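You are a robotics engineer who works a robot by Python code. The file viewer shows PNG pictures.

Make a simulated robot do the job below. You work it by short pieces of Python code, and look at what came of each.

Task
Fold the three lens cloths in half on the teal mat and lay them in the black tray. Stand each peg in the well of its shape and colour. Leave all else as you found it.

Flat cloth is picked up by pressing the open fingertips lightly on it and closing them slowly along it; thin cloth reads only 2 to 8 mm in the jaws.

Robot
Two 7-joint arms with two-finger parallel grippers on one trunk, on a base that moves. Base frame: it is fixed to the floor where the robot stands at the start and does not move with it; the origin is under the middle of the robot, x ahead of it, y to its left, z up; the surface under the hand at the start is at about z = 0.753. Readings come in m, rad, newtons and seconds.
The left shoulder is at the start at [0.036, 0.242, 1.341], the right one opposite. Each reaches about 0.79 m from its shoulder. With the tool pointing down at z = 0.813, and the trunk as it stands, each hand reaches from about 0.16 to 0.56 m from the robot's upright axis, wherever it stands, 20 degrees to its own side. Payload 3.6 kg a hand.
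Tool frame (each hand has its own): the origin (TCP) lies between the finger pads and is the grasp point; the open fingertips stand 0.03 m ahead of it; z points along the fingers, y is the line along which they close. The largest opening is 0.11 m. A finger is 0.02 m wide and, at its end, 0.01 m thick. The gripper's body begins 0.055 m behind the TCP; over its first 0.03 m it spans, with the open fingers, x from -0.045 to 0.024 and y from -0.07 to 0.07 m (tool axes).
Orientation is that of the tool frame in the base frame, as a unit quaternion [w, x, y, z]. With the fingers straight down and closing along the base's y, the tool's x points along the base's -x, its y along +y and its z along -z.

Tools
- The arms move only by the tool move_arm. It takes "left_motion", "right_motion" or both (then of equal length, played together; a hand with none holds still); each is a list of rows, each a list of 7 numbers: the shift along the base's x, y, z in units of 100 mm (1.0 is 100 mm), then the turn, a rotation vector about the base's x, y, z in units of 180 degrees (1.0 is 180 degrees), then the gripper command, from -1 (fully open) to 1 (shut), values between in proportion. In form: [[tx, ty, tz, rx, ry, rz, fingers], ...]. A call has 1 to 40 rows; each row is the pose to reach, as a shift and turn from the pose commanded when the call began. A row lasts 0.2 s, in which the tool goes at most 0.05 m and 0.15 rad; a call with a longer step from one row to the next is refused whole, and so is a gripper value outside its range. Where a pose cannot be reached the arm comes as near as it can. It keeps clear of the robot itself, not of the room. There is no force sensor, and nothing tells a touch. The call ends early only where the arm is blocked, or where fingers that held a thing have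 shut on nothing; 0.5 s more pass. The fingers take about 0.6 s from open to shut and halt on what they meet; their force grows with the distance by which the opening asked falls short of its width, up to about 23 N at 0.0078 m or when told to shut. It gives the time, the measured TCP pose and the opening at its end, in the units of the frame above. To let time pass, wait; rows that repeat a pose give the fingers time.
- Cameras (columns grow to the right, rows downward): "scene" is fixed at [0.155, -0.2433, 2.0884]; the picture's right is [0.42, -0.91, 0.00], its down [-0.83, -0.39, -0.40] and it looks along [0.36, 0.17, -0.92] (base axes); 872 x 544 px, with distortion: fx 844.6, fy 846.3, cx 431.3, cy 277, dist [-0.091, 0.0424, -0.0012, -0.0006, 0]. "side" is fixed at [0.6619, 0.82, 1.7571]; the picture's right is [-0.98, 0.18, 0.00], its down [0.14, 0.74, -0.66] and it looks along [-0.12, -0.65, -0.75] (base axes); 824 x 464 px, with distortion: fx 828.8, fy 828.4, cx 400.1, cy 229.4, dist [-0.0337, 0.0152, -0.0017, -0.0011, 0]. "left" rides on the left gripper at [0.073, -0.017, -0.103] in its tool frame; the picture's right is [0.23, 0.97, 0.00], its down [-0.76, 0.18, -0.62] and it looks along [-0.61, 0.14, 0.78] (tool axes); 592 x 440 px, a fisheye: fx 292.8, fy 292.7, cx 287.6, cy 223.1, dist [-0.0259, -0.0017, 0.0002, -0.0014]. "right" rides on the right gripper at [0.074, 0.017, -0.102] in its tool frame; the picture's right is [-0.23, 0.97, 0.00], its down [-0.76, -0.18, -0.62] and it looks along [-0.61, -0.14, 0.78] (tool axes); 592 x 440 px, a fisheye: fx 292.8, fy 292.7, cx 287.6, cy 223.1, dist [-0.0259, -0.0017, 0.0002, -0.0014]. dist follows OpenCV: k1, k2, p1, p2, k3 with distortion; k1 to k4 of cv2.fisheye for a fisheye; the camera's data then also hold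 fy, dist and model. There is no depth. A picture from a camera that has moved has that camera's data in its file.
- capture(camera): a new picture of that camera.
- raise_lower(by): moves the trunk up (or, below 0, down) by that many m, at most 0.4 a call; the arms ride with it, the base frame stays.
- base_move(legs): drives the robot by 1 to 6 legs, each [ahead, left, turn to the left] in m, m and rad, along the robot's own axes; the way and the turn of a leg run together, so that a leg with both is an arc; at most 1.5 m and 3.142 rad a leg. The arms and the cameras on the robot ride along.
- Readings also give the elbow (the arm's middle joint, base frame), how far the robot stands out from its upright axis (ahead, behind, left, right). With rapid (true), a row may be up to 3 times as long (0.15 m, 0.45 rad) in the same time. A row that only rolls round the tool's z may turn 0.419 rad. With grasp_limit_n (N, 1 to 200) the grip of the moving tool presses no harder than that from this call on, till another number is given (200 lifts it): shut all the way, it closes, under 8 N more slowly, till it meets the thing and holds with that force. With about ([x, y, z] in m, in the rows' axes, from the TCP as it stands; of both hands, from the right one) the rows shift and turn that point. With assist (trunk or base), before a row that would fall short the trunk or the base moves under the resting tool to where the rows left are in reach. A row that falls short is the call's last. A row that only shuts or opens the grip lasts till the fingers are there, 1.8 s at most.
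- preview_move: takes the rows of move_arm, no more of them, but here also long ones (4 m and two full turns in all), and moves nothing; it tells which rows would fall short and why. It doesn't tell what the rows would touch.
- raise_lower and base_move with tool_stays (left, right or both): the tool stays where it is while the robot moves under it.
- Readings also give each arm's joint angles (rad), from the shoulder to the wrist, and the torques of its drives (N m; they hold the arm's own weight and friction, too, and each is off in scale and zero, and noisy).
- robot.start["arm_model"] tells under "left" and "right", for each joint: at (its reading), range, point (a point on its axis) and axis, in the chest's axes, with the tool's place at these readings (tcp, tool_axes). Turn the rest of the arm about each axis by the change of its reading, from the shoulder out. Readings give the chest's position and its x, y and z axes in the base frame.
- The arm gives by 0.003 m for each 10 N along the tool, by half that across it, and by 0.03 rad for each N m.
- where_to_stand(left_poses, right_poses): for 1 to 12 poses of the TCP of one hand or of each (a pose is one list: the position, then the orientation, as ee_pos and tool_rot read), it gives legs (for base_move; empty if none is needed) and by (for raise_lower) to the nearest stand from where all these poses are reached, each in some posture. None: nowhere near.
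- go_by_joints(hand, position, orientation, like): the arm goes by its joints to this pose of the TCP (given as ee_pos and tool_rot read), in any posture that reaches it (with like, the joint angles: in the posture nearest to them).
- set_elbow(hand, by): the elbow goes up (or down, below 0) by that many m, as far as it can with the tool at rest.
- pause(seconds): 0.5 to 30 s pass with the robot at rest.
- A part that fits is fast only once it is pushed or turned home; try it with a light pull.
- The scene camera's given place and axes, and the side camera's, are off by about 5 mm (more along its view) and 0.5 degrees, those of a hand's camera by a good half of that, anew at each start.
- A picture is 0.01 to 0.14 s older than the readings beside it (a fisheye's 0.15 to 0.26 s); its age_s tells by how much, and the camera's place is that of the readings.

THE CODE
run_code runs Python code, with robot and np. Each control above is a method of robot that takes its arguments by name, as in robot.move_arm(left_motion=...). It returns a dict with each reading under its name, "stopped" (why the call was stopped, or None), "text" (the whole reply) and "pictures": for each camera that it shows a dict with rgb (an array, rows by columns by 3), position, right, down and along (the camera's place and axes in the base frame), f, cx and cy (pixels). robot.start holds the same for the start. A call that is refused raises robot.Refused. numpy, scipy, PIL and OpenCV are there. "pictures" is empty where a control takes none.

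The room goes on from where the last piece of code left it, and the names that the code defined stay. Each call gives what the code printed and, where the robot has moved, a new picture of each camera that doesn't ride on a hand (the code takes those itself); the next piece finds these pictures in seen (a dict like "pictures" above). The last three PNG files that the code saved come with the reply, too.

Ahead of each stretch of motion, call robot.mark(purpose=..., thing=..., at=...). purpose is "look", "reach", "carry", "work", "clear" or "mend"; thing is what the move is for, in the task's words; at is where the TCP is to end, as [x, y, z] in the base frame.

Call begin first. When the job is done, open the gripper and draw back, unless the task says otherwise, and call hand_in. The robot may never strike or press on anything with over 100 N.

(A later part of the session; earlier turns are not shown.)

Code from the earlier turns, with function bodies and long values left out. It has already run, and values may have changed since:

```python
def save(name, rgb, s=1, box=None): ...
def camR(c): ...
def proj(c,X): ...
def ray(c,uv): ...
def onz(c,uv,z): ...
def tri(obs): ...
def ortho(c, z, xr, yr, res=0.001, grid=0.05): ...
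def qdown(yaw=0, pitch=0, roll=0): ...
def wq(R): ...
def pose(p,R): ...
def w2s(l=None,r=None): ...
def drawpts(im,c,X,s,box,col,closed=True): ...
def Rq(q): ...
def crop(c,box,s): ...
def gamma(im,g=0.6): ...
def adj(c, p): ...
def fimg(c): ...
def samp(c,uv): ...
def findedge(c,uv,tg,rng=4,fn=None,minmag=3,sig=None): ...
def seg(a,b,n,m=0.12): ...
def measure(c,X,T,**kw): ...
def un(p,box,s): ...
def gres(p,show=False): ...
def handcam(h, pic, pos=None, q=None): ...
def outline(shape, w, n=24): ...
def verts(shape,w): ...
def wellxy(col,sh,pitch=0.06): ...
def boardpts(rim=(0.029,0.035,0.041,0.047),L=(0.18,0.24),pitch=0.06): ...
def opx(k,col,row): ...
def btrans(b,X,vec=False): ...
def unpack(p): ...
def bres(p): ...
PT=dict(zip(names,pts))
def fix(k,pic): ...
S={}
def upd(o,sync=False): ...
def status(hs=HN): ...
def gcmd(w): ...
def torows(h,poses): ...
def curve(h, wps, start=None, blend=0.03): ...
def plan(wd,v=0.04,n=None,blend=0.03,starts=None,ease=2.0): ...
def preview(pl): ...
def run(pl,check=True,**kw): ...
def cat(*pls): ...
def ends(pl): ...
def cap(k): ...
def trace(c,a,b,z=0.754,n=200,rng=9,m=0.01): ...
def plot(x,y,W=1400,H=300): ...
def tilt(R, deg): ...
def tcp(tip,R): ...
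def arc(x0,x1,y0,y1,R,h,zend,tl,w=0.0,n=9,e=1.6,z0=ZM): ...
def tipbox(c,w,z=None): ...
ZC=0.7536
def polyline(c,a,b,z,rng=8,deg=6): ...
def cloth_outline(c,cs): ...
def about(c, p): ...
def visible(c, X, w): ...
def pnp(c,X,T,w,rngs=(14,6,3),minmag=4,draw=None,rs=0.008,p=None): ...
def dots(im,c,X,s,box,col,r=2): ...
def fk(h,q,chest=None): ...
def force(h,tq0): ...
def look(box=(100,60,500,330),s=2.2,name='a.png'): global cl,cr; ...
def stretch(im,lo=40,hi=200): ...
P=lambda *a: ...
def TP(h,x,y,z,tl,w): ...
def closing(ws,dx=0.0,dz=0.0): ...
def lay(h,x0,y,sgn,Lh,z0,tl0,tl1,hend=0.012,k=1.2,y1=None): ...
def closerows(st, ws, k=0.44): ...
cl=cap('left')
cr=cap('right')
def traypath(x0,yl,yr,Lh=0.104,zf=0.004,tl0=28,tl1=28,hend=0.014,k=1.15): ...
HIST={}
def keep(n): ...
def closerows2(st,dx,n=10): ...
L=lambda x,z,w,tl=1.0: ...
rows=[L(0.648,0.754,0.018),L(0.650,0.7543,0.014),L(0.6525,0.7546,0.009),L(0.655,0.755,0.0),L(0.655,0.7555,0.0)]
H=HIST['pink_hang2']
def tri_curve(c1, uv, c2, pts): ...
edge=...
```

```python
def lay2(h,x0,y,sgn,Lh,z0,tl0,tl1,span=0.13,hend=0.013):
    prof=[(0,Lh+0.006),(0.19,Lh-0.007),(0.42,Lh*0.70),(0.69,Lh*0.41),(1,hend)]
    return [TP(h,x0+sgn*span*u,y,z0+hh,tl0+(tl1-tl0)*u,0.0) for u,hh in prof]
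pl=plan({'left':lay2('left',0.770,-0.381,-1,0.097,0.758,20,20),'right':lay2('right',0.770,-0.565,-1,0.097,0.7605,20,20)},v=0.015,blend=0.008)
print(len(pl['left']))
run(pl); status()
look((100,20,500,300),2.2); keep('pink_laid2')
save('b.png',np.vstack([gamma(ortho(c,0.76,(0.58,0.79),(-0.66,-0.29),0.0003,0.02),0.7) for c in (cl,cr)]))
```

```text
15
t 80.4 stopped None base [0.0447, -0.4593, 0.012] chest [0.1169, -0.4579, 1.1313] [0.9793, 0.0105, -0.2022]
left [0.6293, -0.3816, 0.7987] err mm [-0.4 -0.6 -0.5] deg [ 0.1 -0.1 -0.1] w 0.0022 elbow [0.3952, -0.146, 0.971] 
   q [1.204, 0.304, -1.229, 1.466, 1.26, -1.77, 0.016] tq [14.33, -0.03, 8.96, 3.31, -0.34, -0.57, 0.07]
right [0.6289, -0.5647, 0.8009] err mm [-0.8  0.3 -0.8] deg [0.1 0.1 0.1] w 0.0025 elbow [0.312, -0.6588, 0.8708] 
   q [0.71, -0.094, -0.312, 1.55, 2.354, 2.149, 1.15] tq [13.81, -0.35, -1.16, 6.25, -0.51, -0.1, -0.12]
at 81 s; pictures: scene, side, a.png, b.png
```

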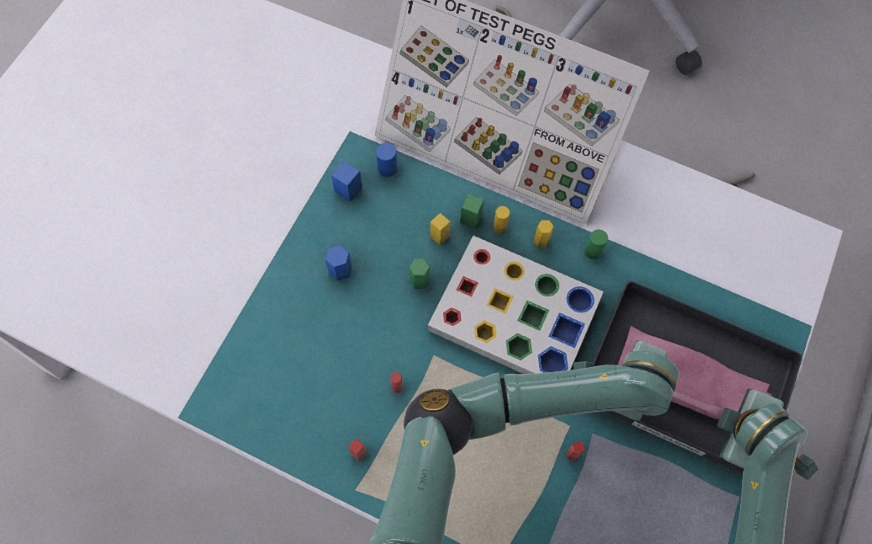

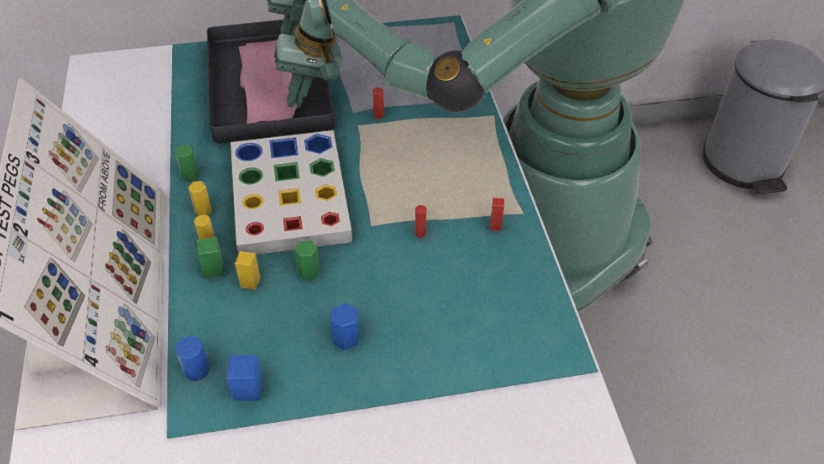

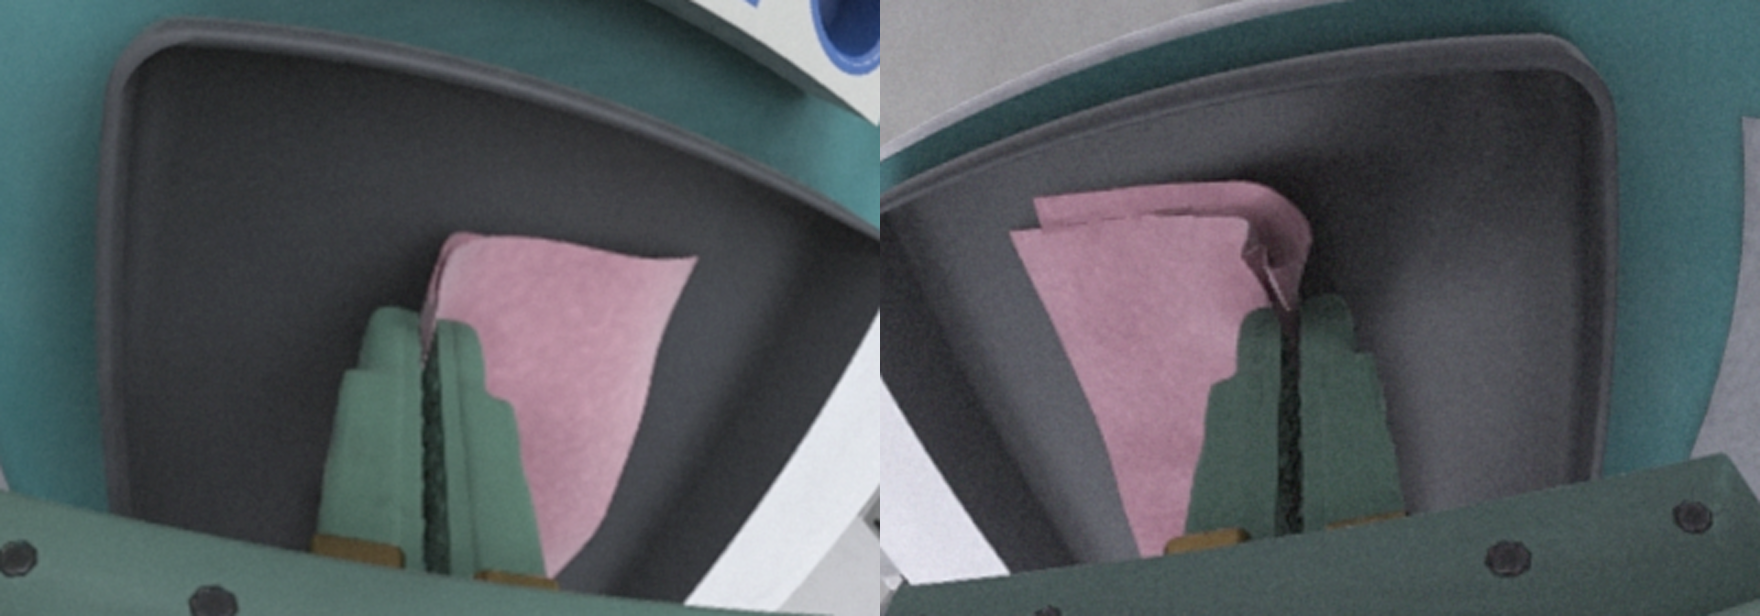

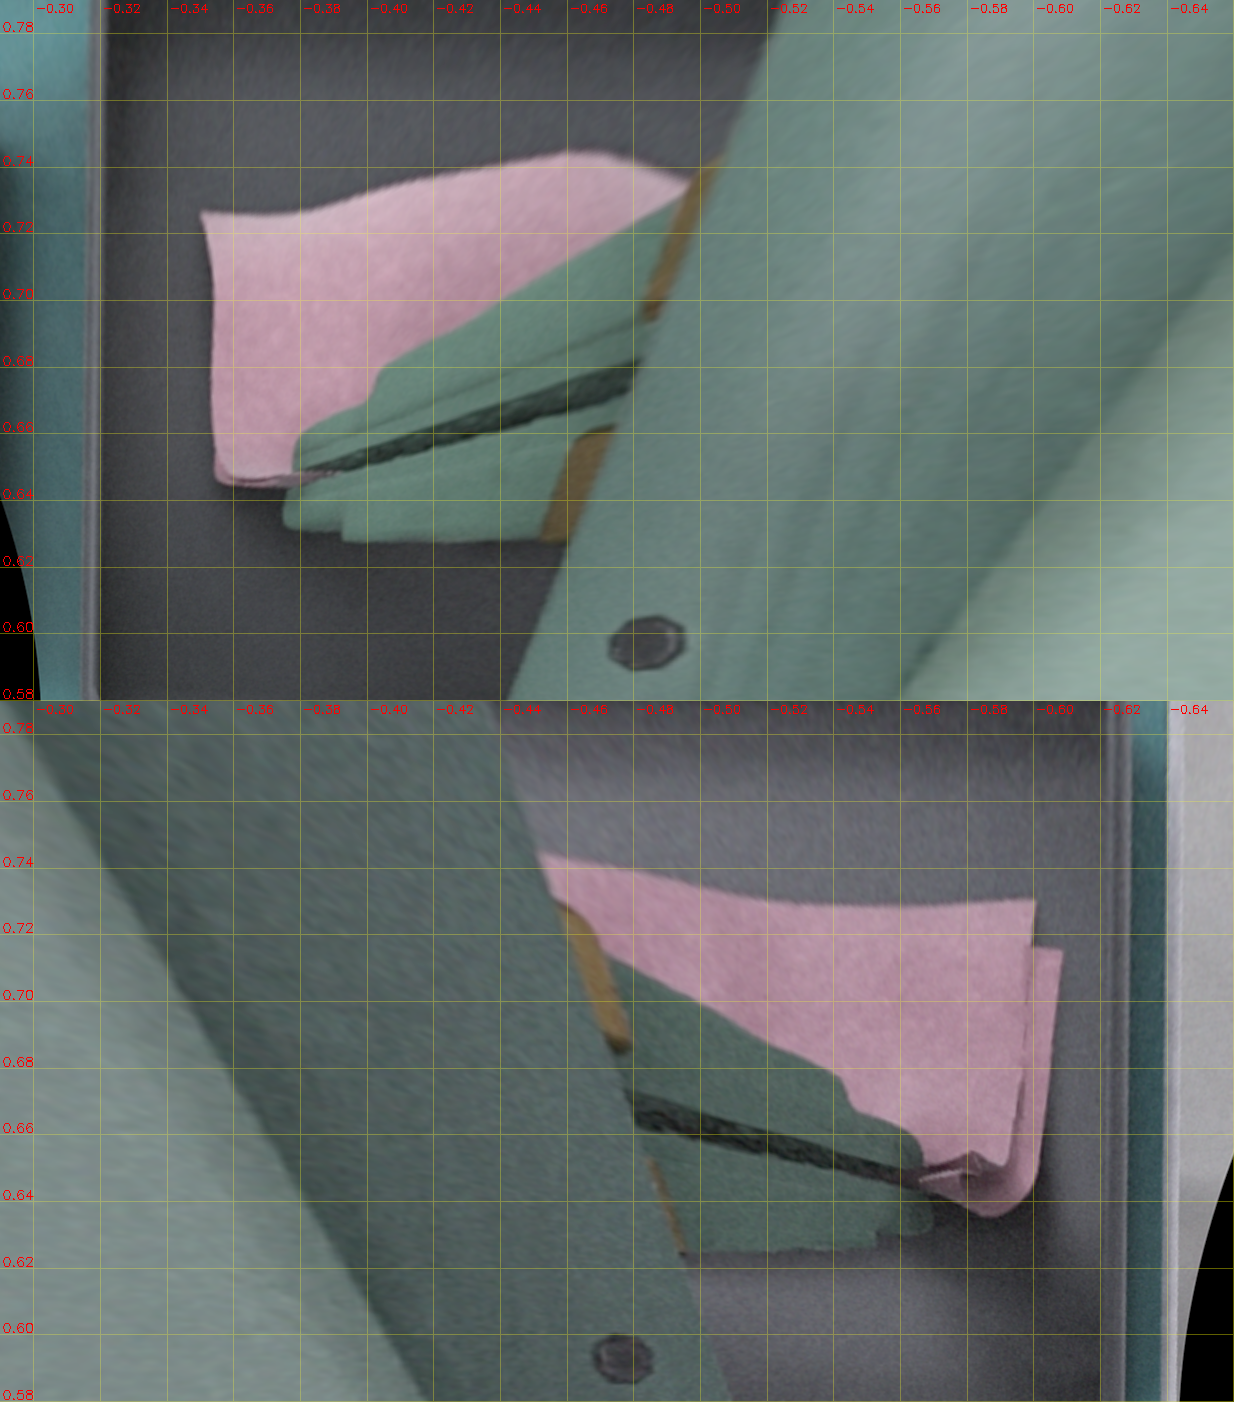

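```python
robot.mark(purpose='clear',thing='pink lens cloth in the tray',at=[0.61,-0.381,0.85])
pl=plan({'left':[TP('left',0.619,-0.381,0.774,10,0.034),TP('left',0.615,-0.383,0.82,6,0.044)],'right':[TP('right',0.618,-0.565,0.775,10,0.034),TP('right',0.615,-0.567,0.822,6,0.044)]},v=0.018,blend=0.006)
print(len(pl['left']))
run(pl); status()
look((100,20,500,300),2.2); keep('pink_rel2')
save('b.png',np.vstack([gamma(ortho(c,0.76,(0.58,0.79),(-0.66,-0.29),0.0003,0.02),0.7) for c in (cl,cr)]))
```

```text
8
t 82.5 stopped None base [0.0447, -0.4593, 0.012] chest [0.1167, -0.4579, 1.1314] [0.9793, 0.0106, -0.202]
left [0.6113, -0.3828, 0.8493] err mm [-0.6  0.2 -0.5] deg [ 0.1  0.1 -0.1] w 0.0443 elbow [0.416, -0.155, 1.0078] 
   q [1.337, 0.272, -1.199, 1.405, 1.714, -2.056, 0.115] tq [15.34, -2.27, 9.16, 2.85, 0.07, -0.05, 0.1]
right [0.6112, -0.5666, 0.8511] err mm [-0.7  0.4 -0.7] deg [ 0.  -0.2 -0.2] w 0.0443 elbow [0.3671, -0.7001, 0.9138] 
   q [0.939, 0.052, -0.487, 1.499, 2.309, 2.744, 0.939] tq [15.75, -0.52, 0.47, 5.28, 0.0, 0.15, -0.11]
at 83 s; pictures: scene, side, a.png, b.png
```

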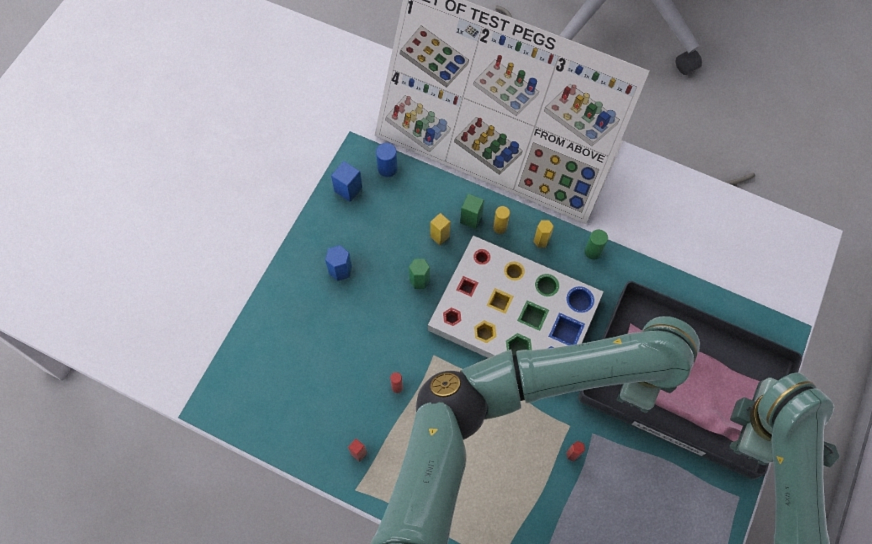

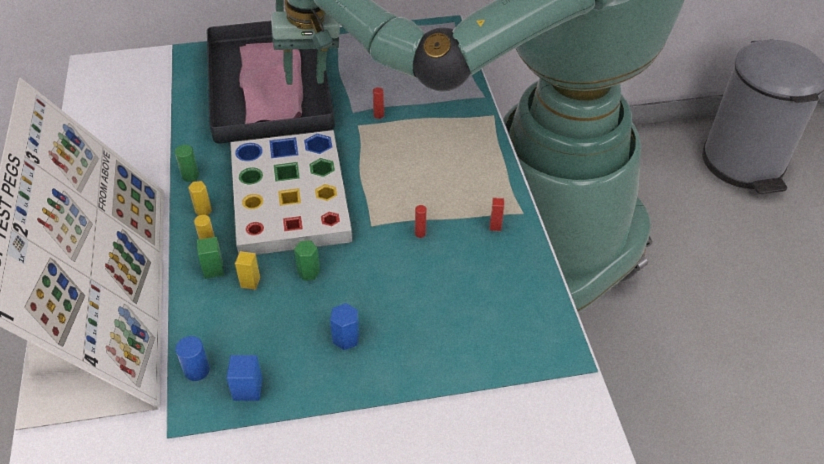

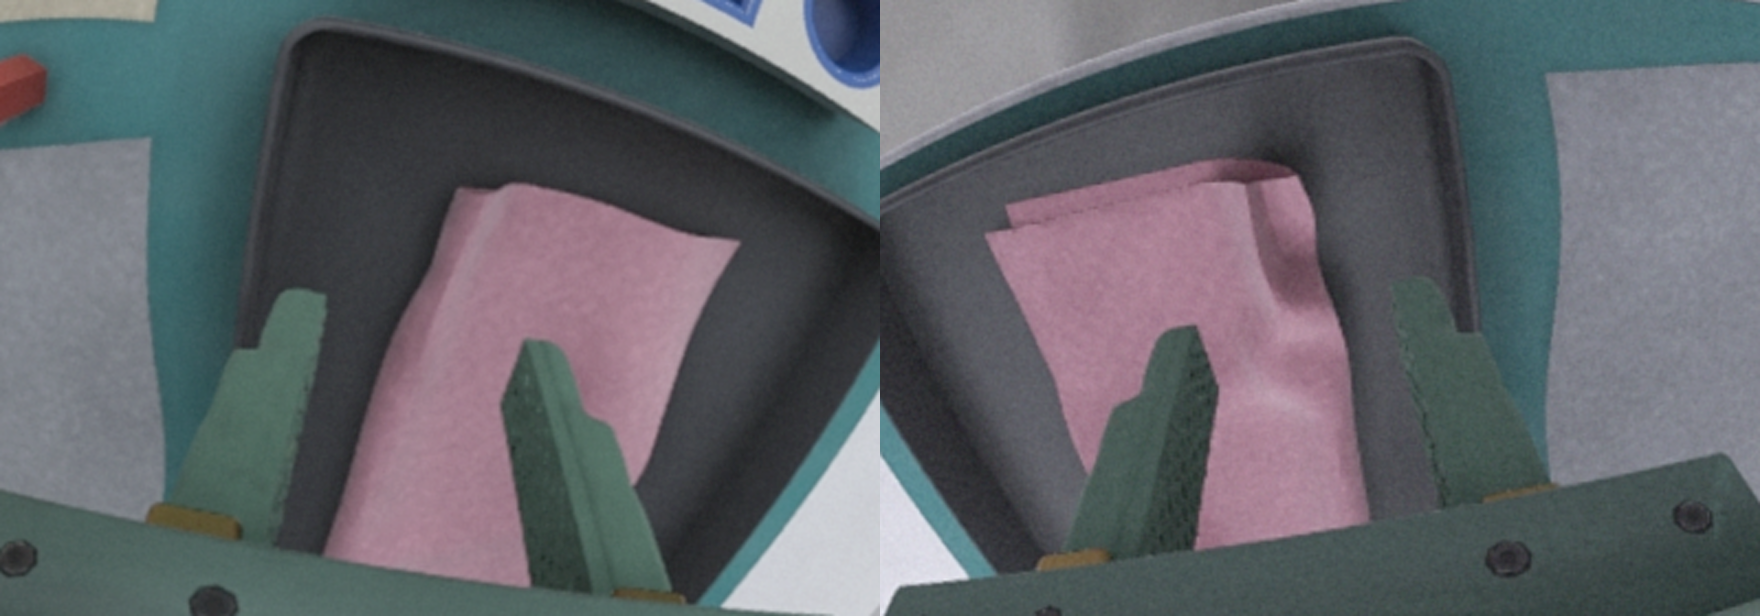

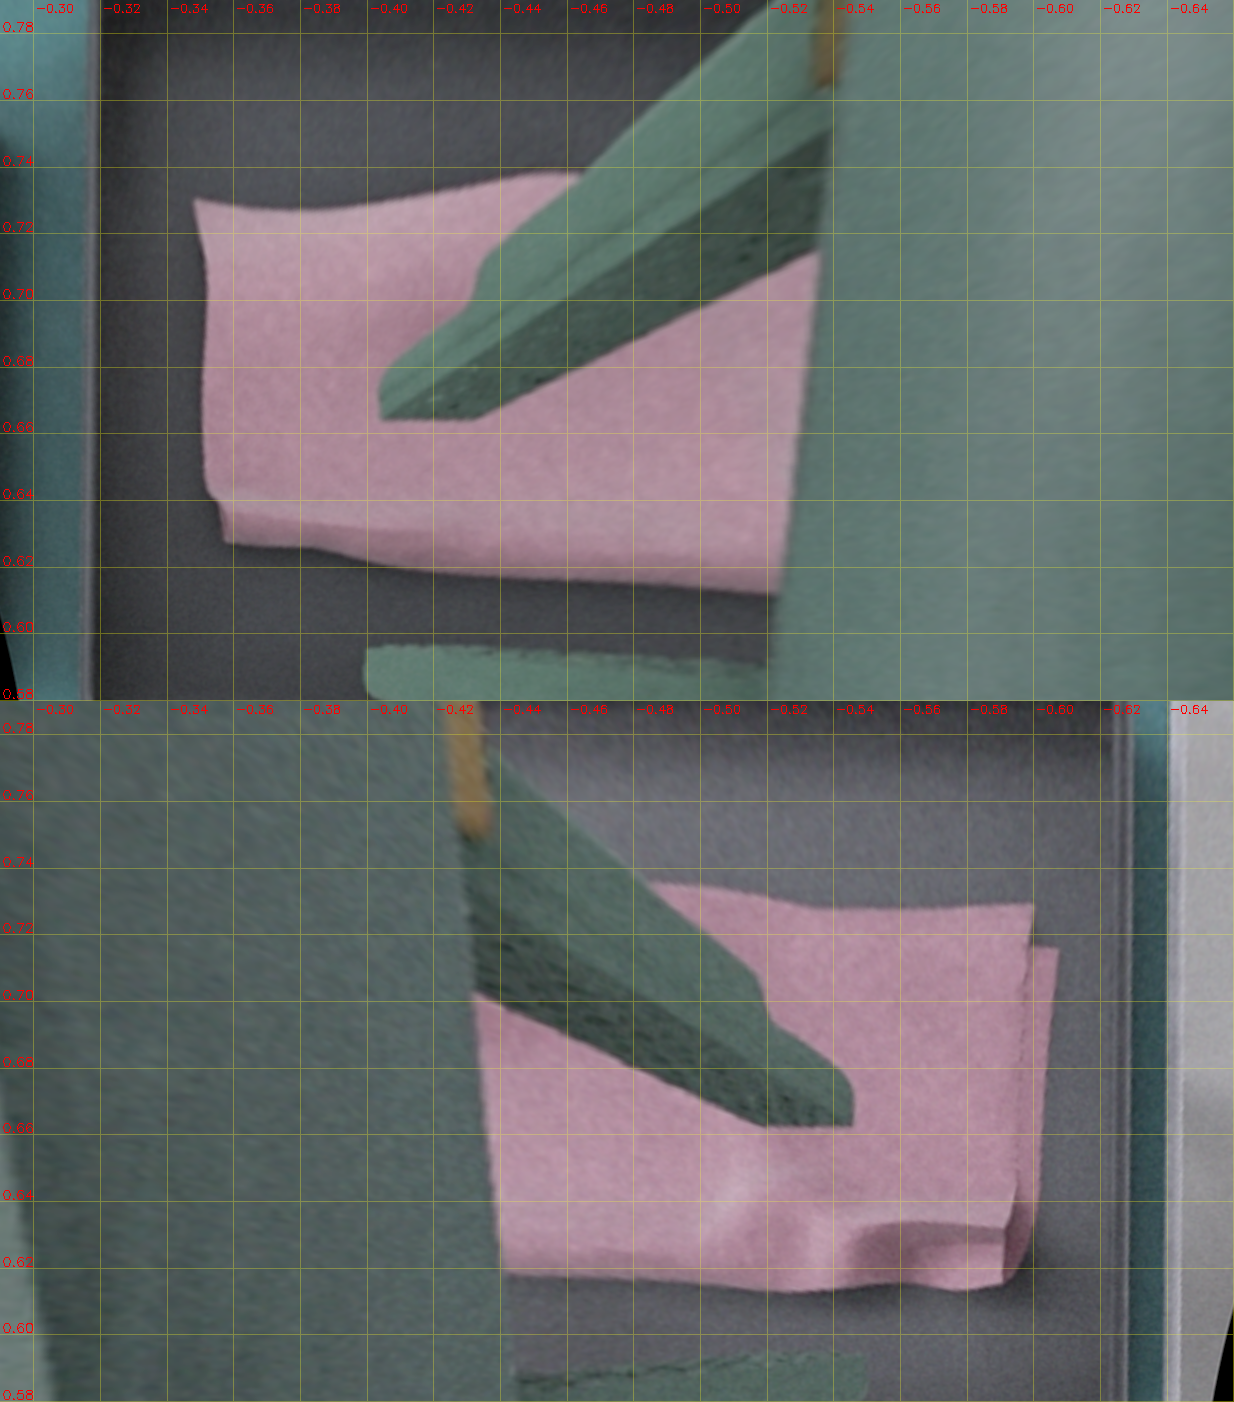

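```python
H=HIST['pink_rel2']
save('a.png',np.hstack([stretch(crop(H['side'],(225,25,325,135),8),30,190),stretch(crop(cl,(290,85,450,205),7.333),40,210)[:880]]))
cs=H['scene']
save('b.png',np.hstack([ortho(c,ZC,(0.25,0.6),(-0.67,-0.25),0.0005) for c in (cl,cr)]))
print(PT)
```

```text
{'pFL': array([0.54213183, 0.22643987]), 'pFR': array([ 0.54054261, -0.02244944]), 'pNL': array([0.29054372, 0.23190917]), 'pNR': array([ 0.28758656, -0.0172853 ]), 'bFL': array([ 0.54628591, -0.07471878]), 'bFR': array([ 0.52992317, -0.32394955]), 'bNL': array([ 0.29410196, -0.05643594]), 'gFL': array([ 0.53450725, -0.36123162]), 'gFR': array([ 0.53622381, -0.61129543]), 'gNR': array([ 0.28372621, -0.61040264]), 'mNL': array([0.27490828, 0.25569312]), 'mNR': array([ 0.26724145, -0.63531013])}
at 83 s; pictures: a.png, b.png
```

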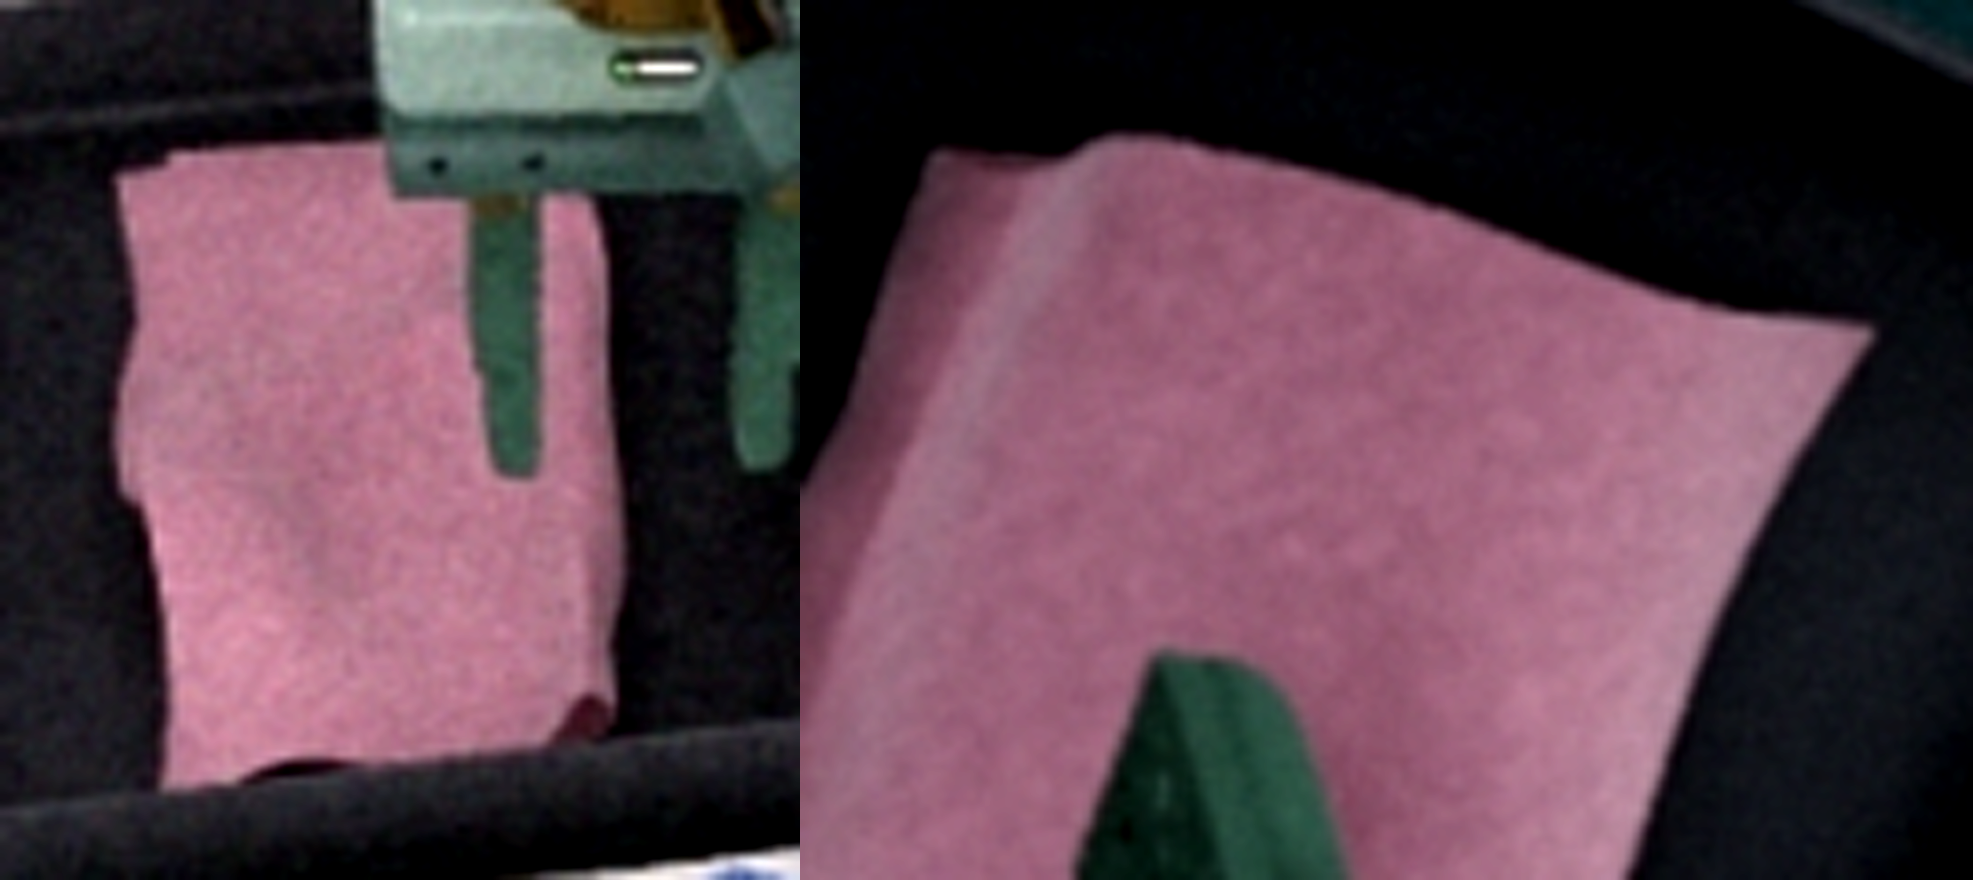

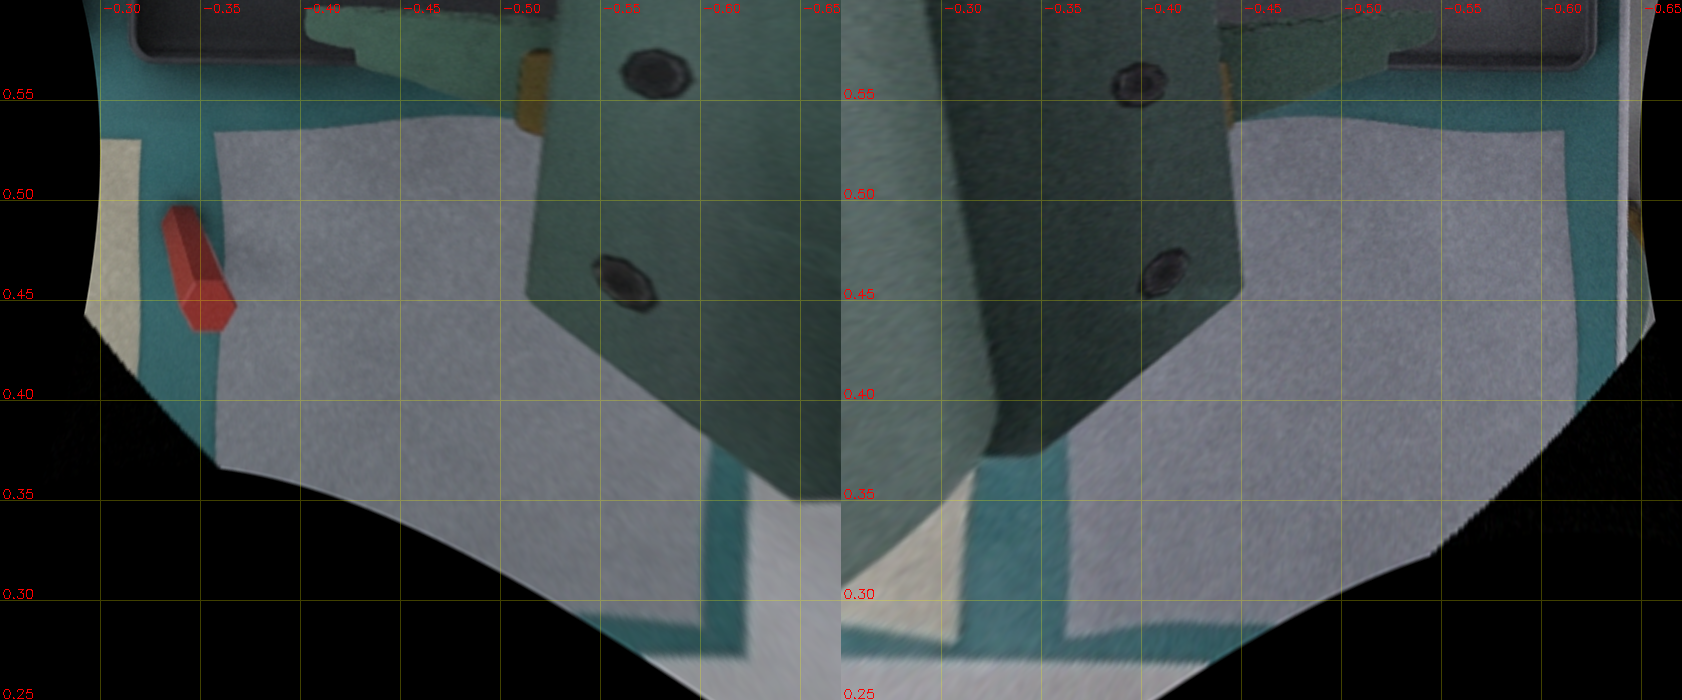

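```python
robot.mark(purpose='mend',thing='pink lens cloth in the tray, curled corner',at=[0.62,-0.376,0.80])
L=lambda x,z,w,tl=0.5: TP('left',x,-0.376,z,tl,w)
pl=plan({'left':[L(0.631,0.795,0.036),L(0.631,0.775,0.036),L(0.631,0.7555,0.036)]},v=0.016,blend=0.006)
pl['left']+=[L(0.631,0.7553,0.036),L(0.632,0.7553,0.032),L(0.634,0.7554,0.027),L(0.636,0.7555,0.022),L(0.638,0.7556,0.017),L(0.641,0.7557,0.011),L(0.644,0.756,0.0),L(0.6445,0.7565,0.0)]
run(pl); status(['left'])
cl=cap('left'); cd=cap('side')
save('b.png',np.hstack([stretch(crop(cd,(225,25,335,135),8),30,190),stretch(crop(cl,(250,85,470,305),4),30,210)]))
if S['left_gripper_width']>0.001:
    pl=plan({'left':[L(0.640,0.775,0,4),L(0.628,0.783,0,10),L(0.617,0.774,0,14)]},v=0.009,blend=0.005)
    run(pl); status(['left'])
    cl=cap('left'); cd=cap('side')
    save('a.png',np.hstack([stretch(crop(cd,(225,25,335,135),8),30,190),stretch(crop(cl,(250,85,470,305),4),30,210)]))
    save('c.png',gamma(ortho(cl,0.76,(0.57,0.79),(-0.56,-0.29),0.0003,0.02),0.7))
```

```text
t 85.8 stopped None base [0.0447, -0.4593, 0.012] chest [0.1164, -0.4579, 1.1314] [0.9794, 0.0106, -0.2017]
left [0.6437, -0.3758, 0.7883] err mm [-0.5  0.2  1.8] deg [ 0.   0.  -0.2] w 0.0025 elbow [0.4149, -0.196, 0.994] 
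   q [1.293, 0.14, -1.164, 1.005, 1.604, -1.906, -0.204] tq [14.82, -2.27, 6.31, 2.69, 0.02, 0.12, 0.04]
t 88.1 stopped None base [0.0447, -0.4593, 0.012] chest [0.1167, -0.4578, 1.1314] [0.9793, 0.0105, -0.202]
left [0.6093, -0.3756, 0.8031] err mm [-0.4  0.4 -0. ] deg [ 0.1  0.1 -0.2] w 0.0025 elbow [0.3959, -0.14, 0.975] 
   q [1.216, 0.323, -1.22, 1.496, 1.421, -1.874, 0.058] tq [14.87, -1.78, 8.81, 3.99, -0.09, -0.16, 0.07]
at 88 s; pictures: scene, side, b.png, a.png, c.png
```

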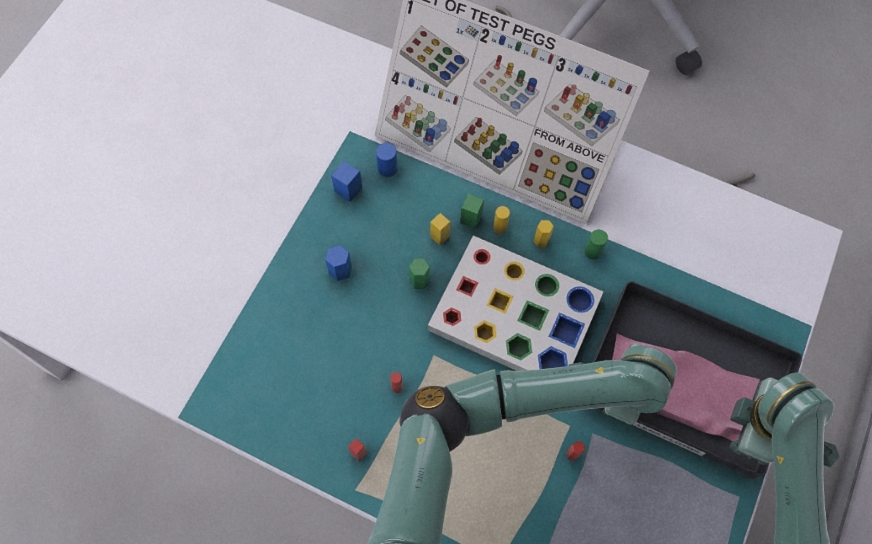

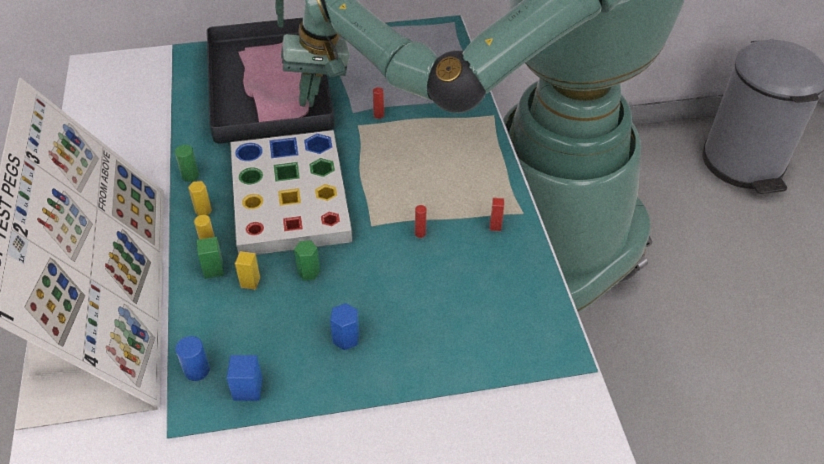

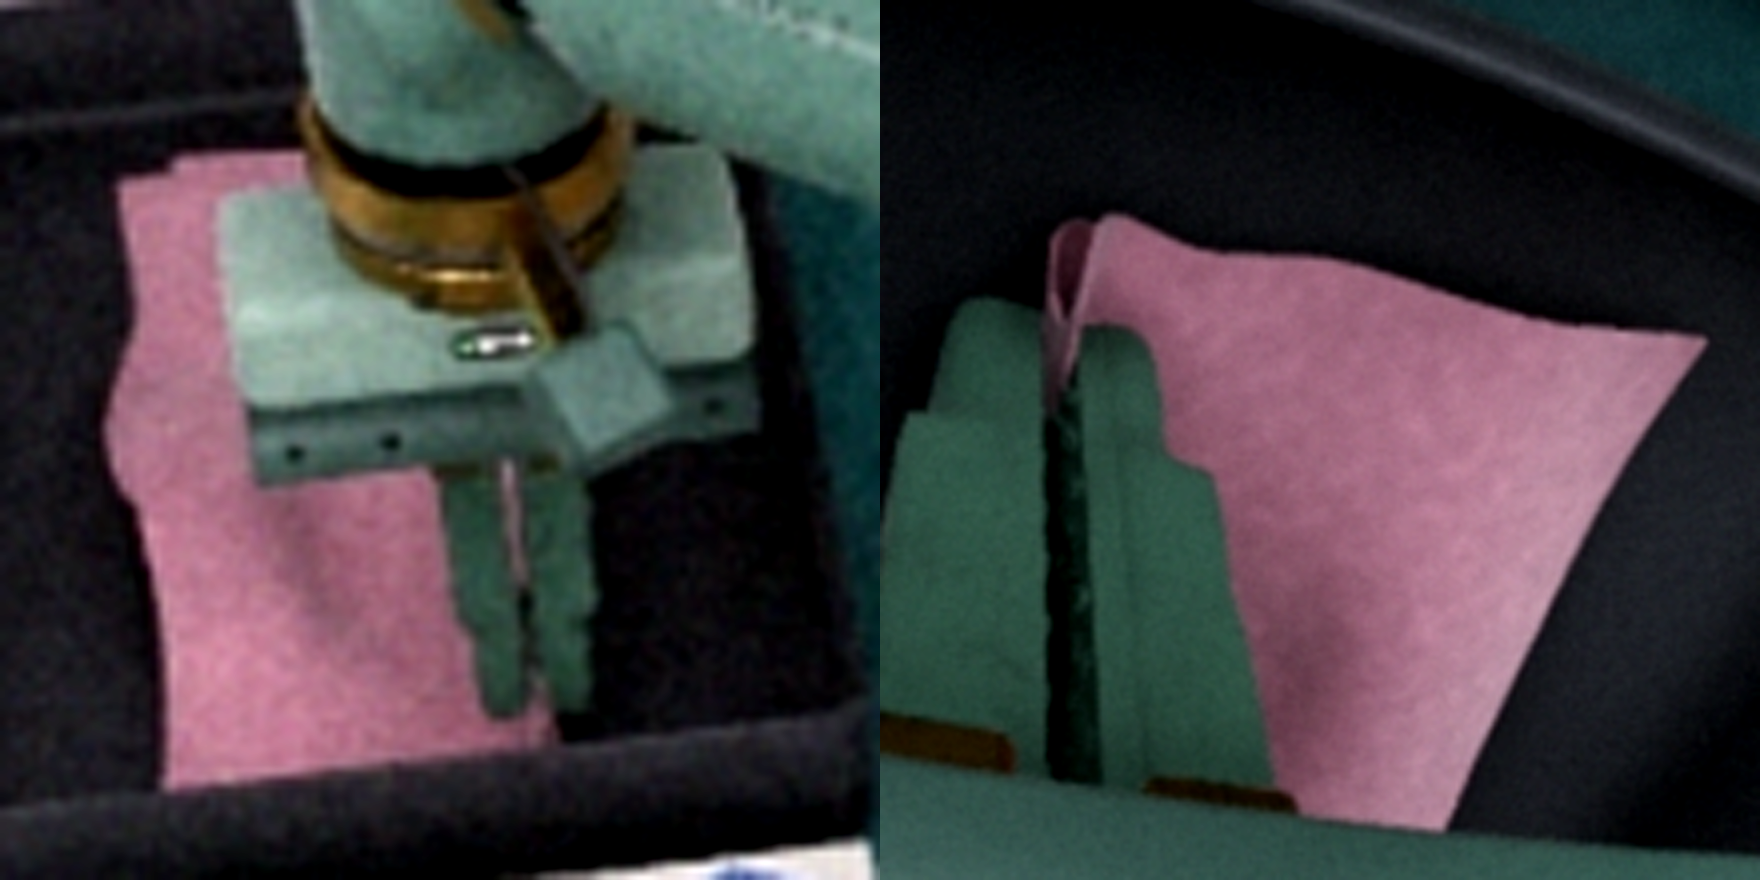

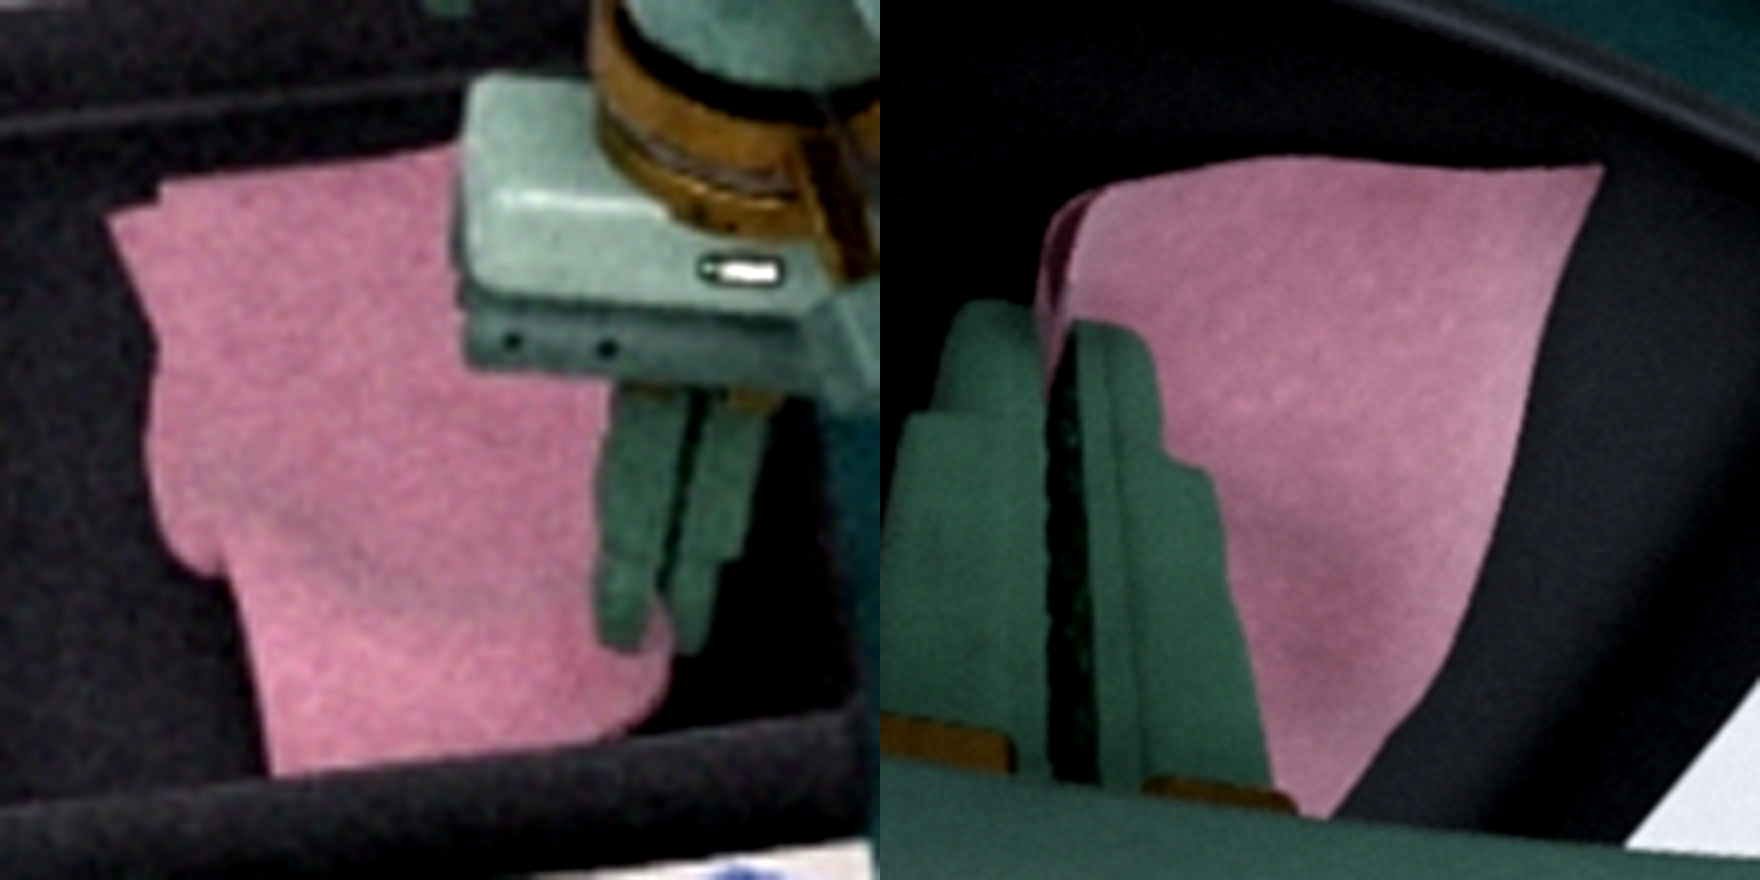

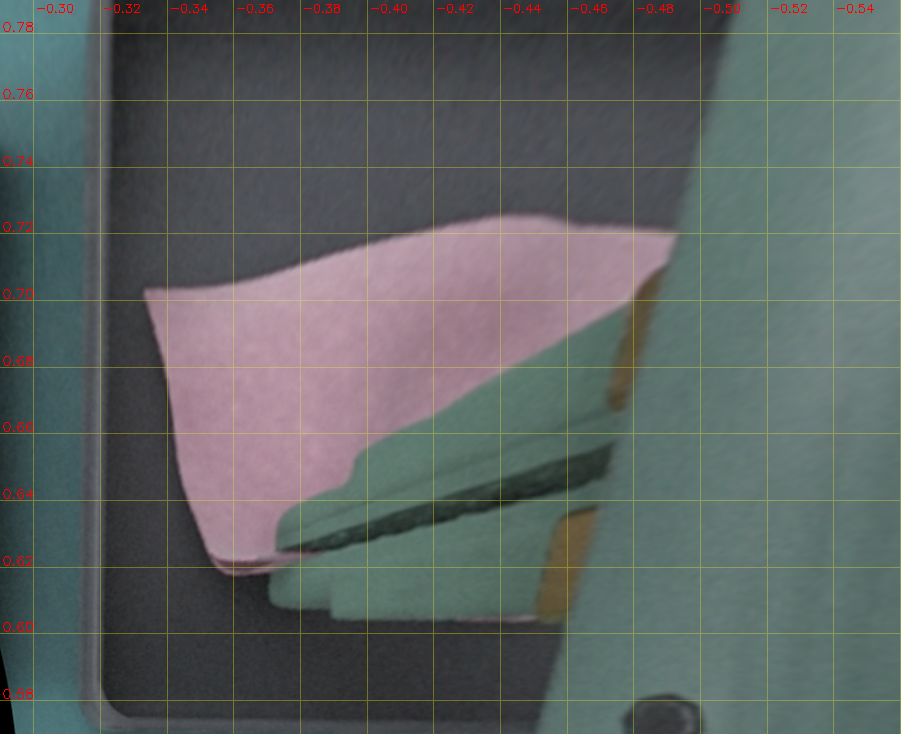

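```python
cr=cap('right'); cs=cap('scene')
save('a.png',np.hstack([stretch(crop(cs,(605,320,775,450),6),50,180),stretch(crop(cr,(130,80,300,275),4),50,200)]))
save('b.png',np.vstack([stretch(ortho(c,0.76,(0.58,0.76),(-0.64,-0.31),0.00035,0),30,190) for c in (cs,cd,cr)]))
```

```text
at 88 s; pictures: a.png, b.png
```

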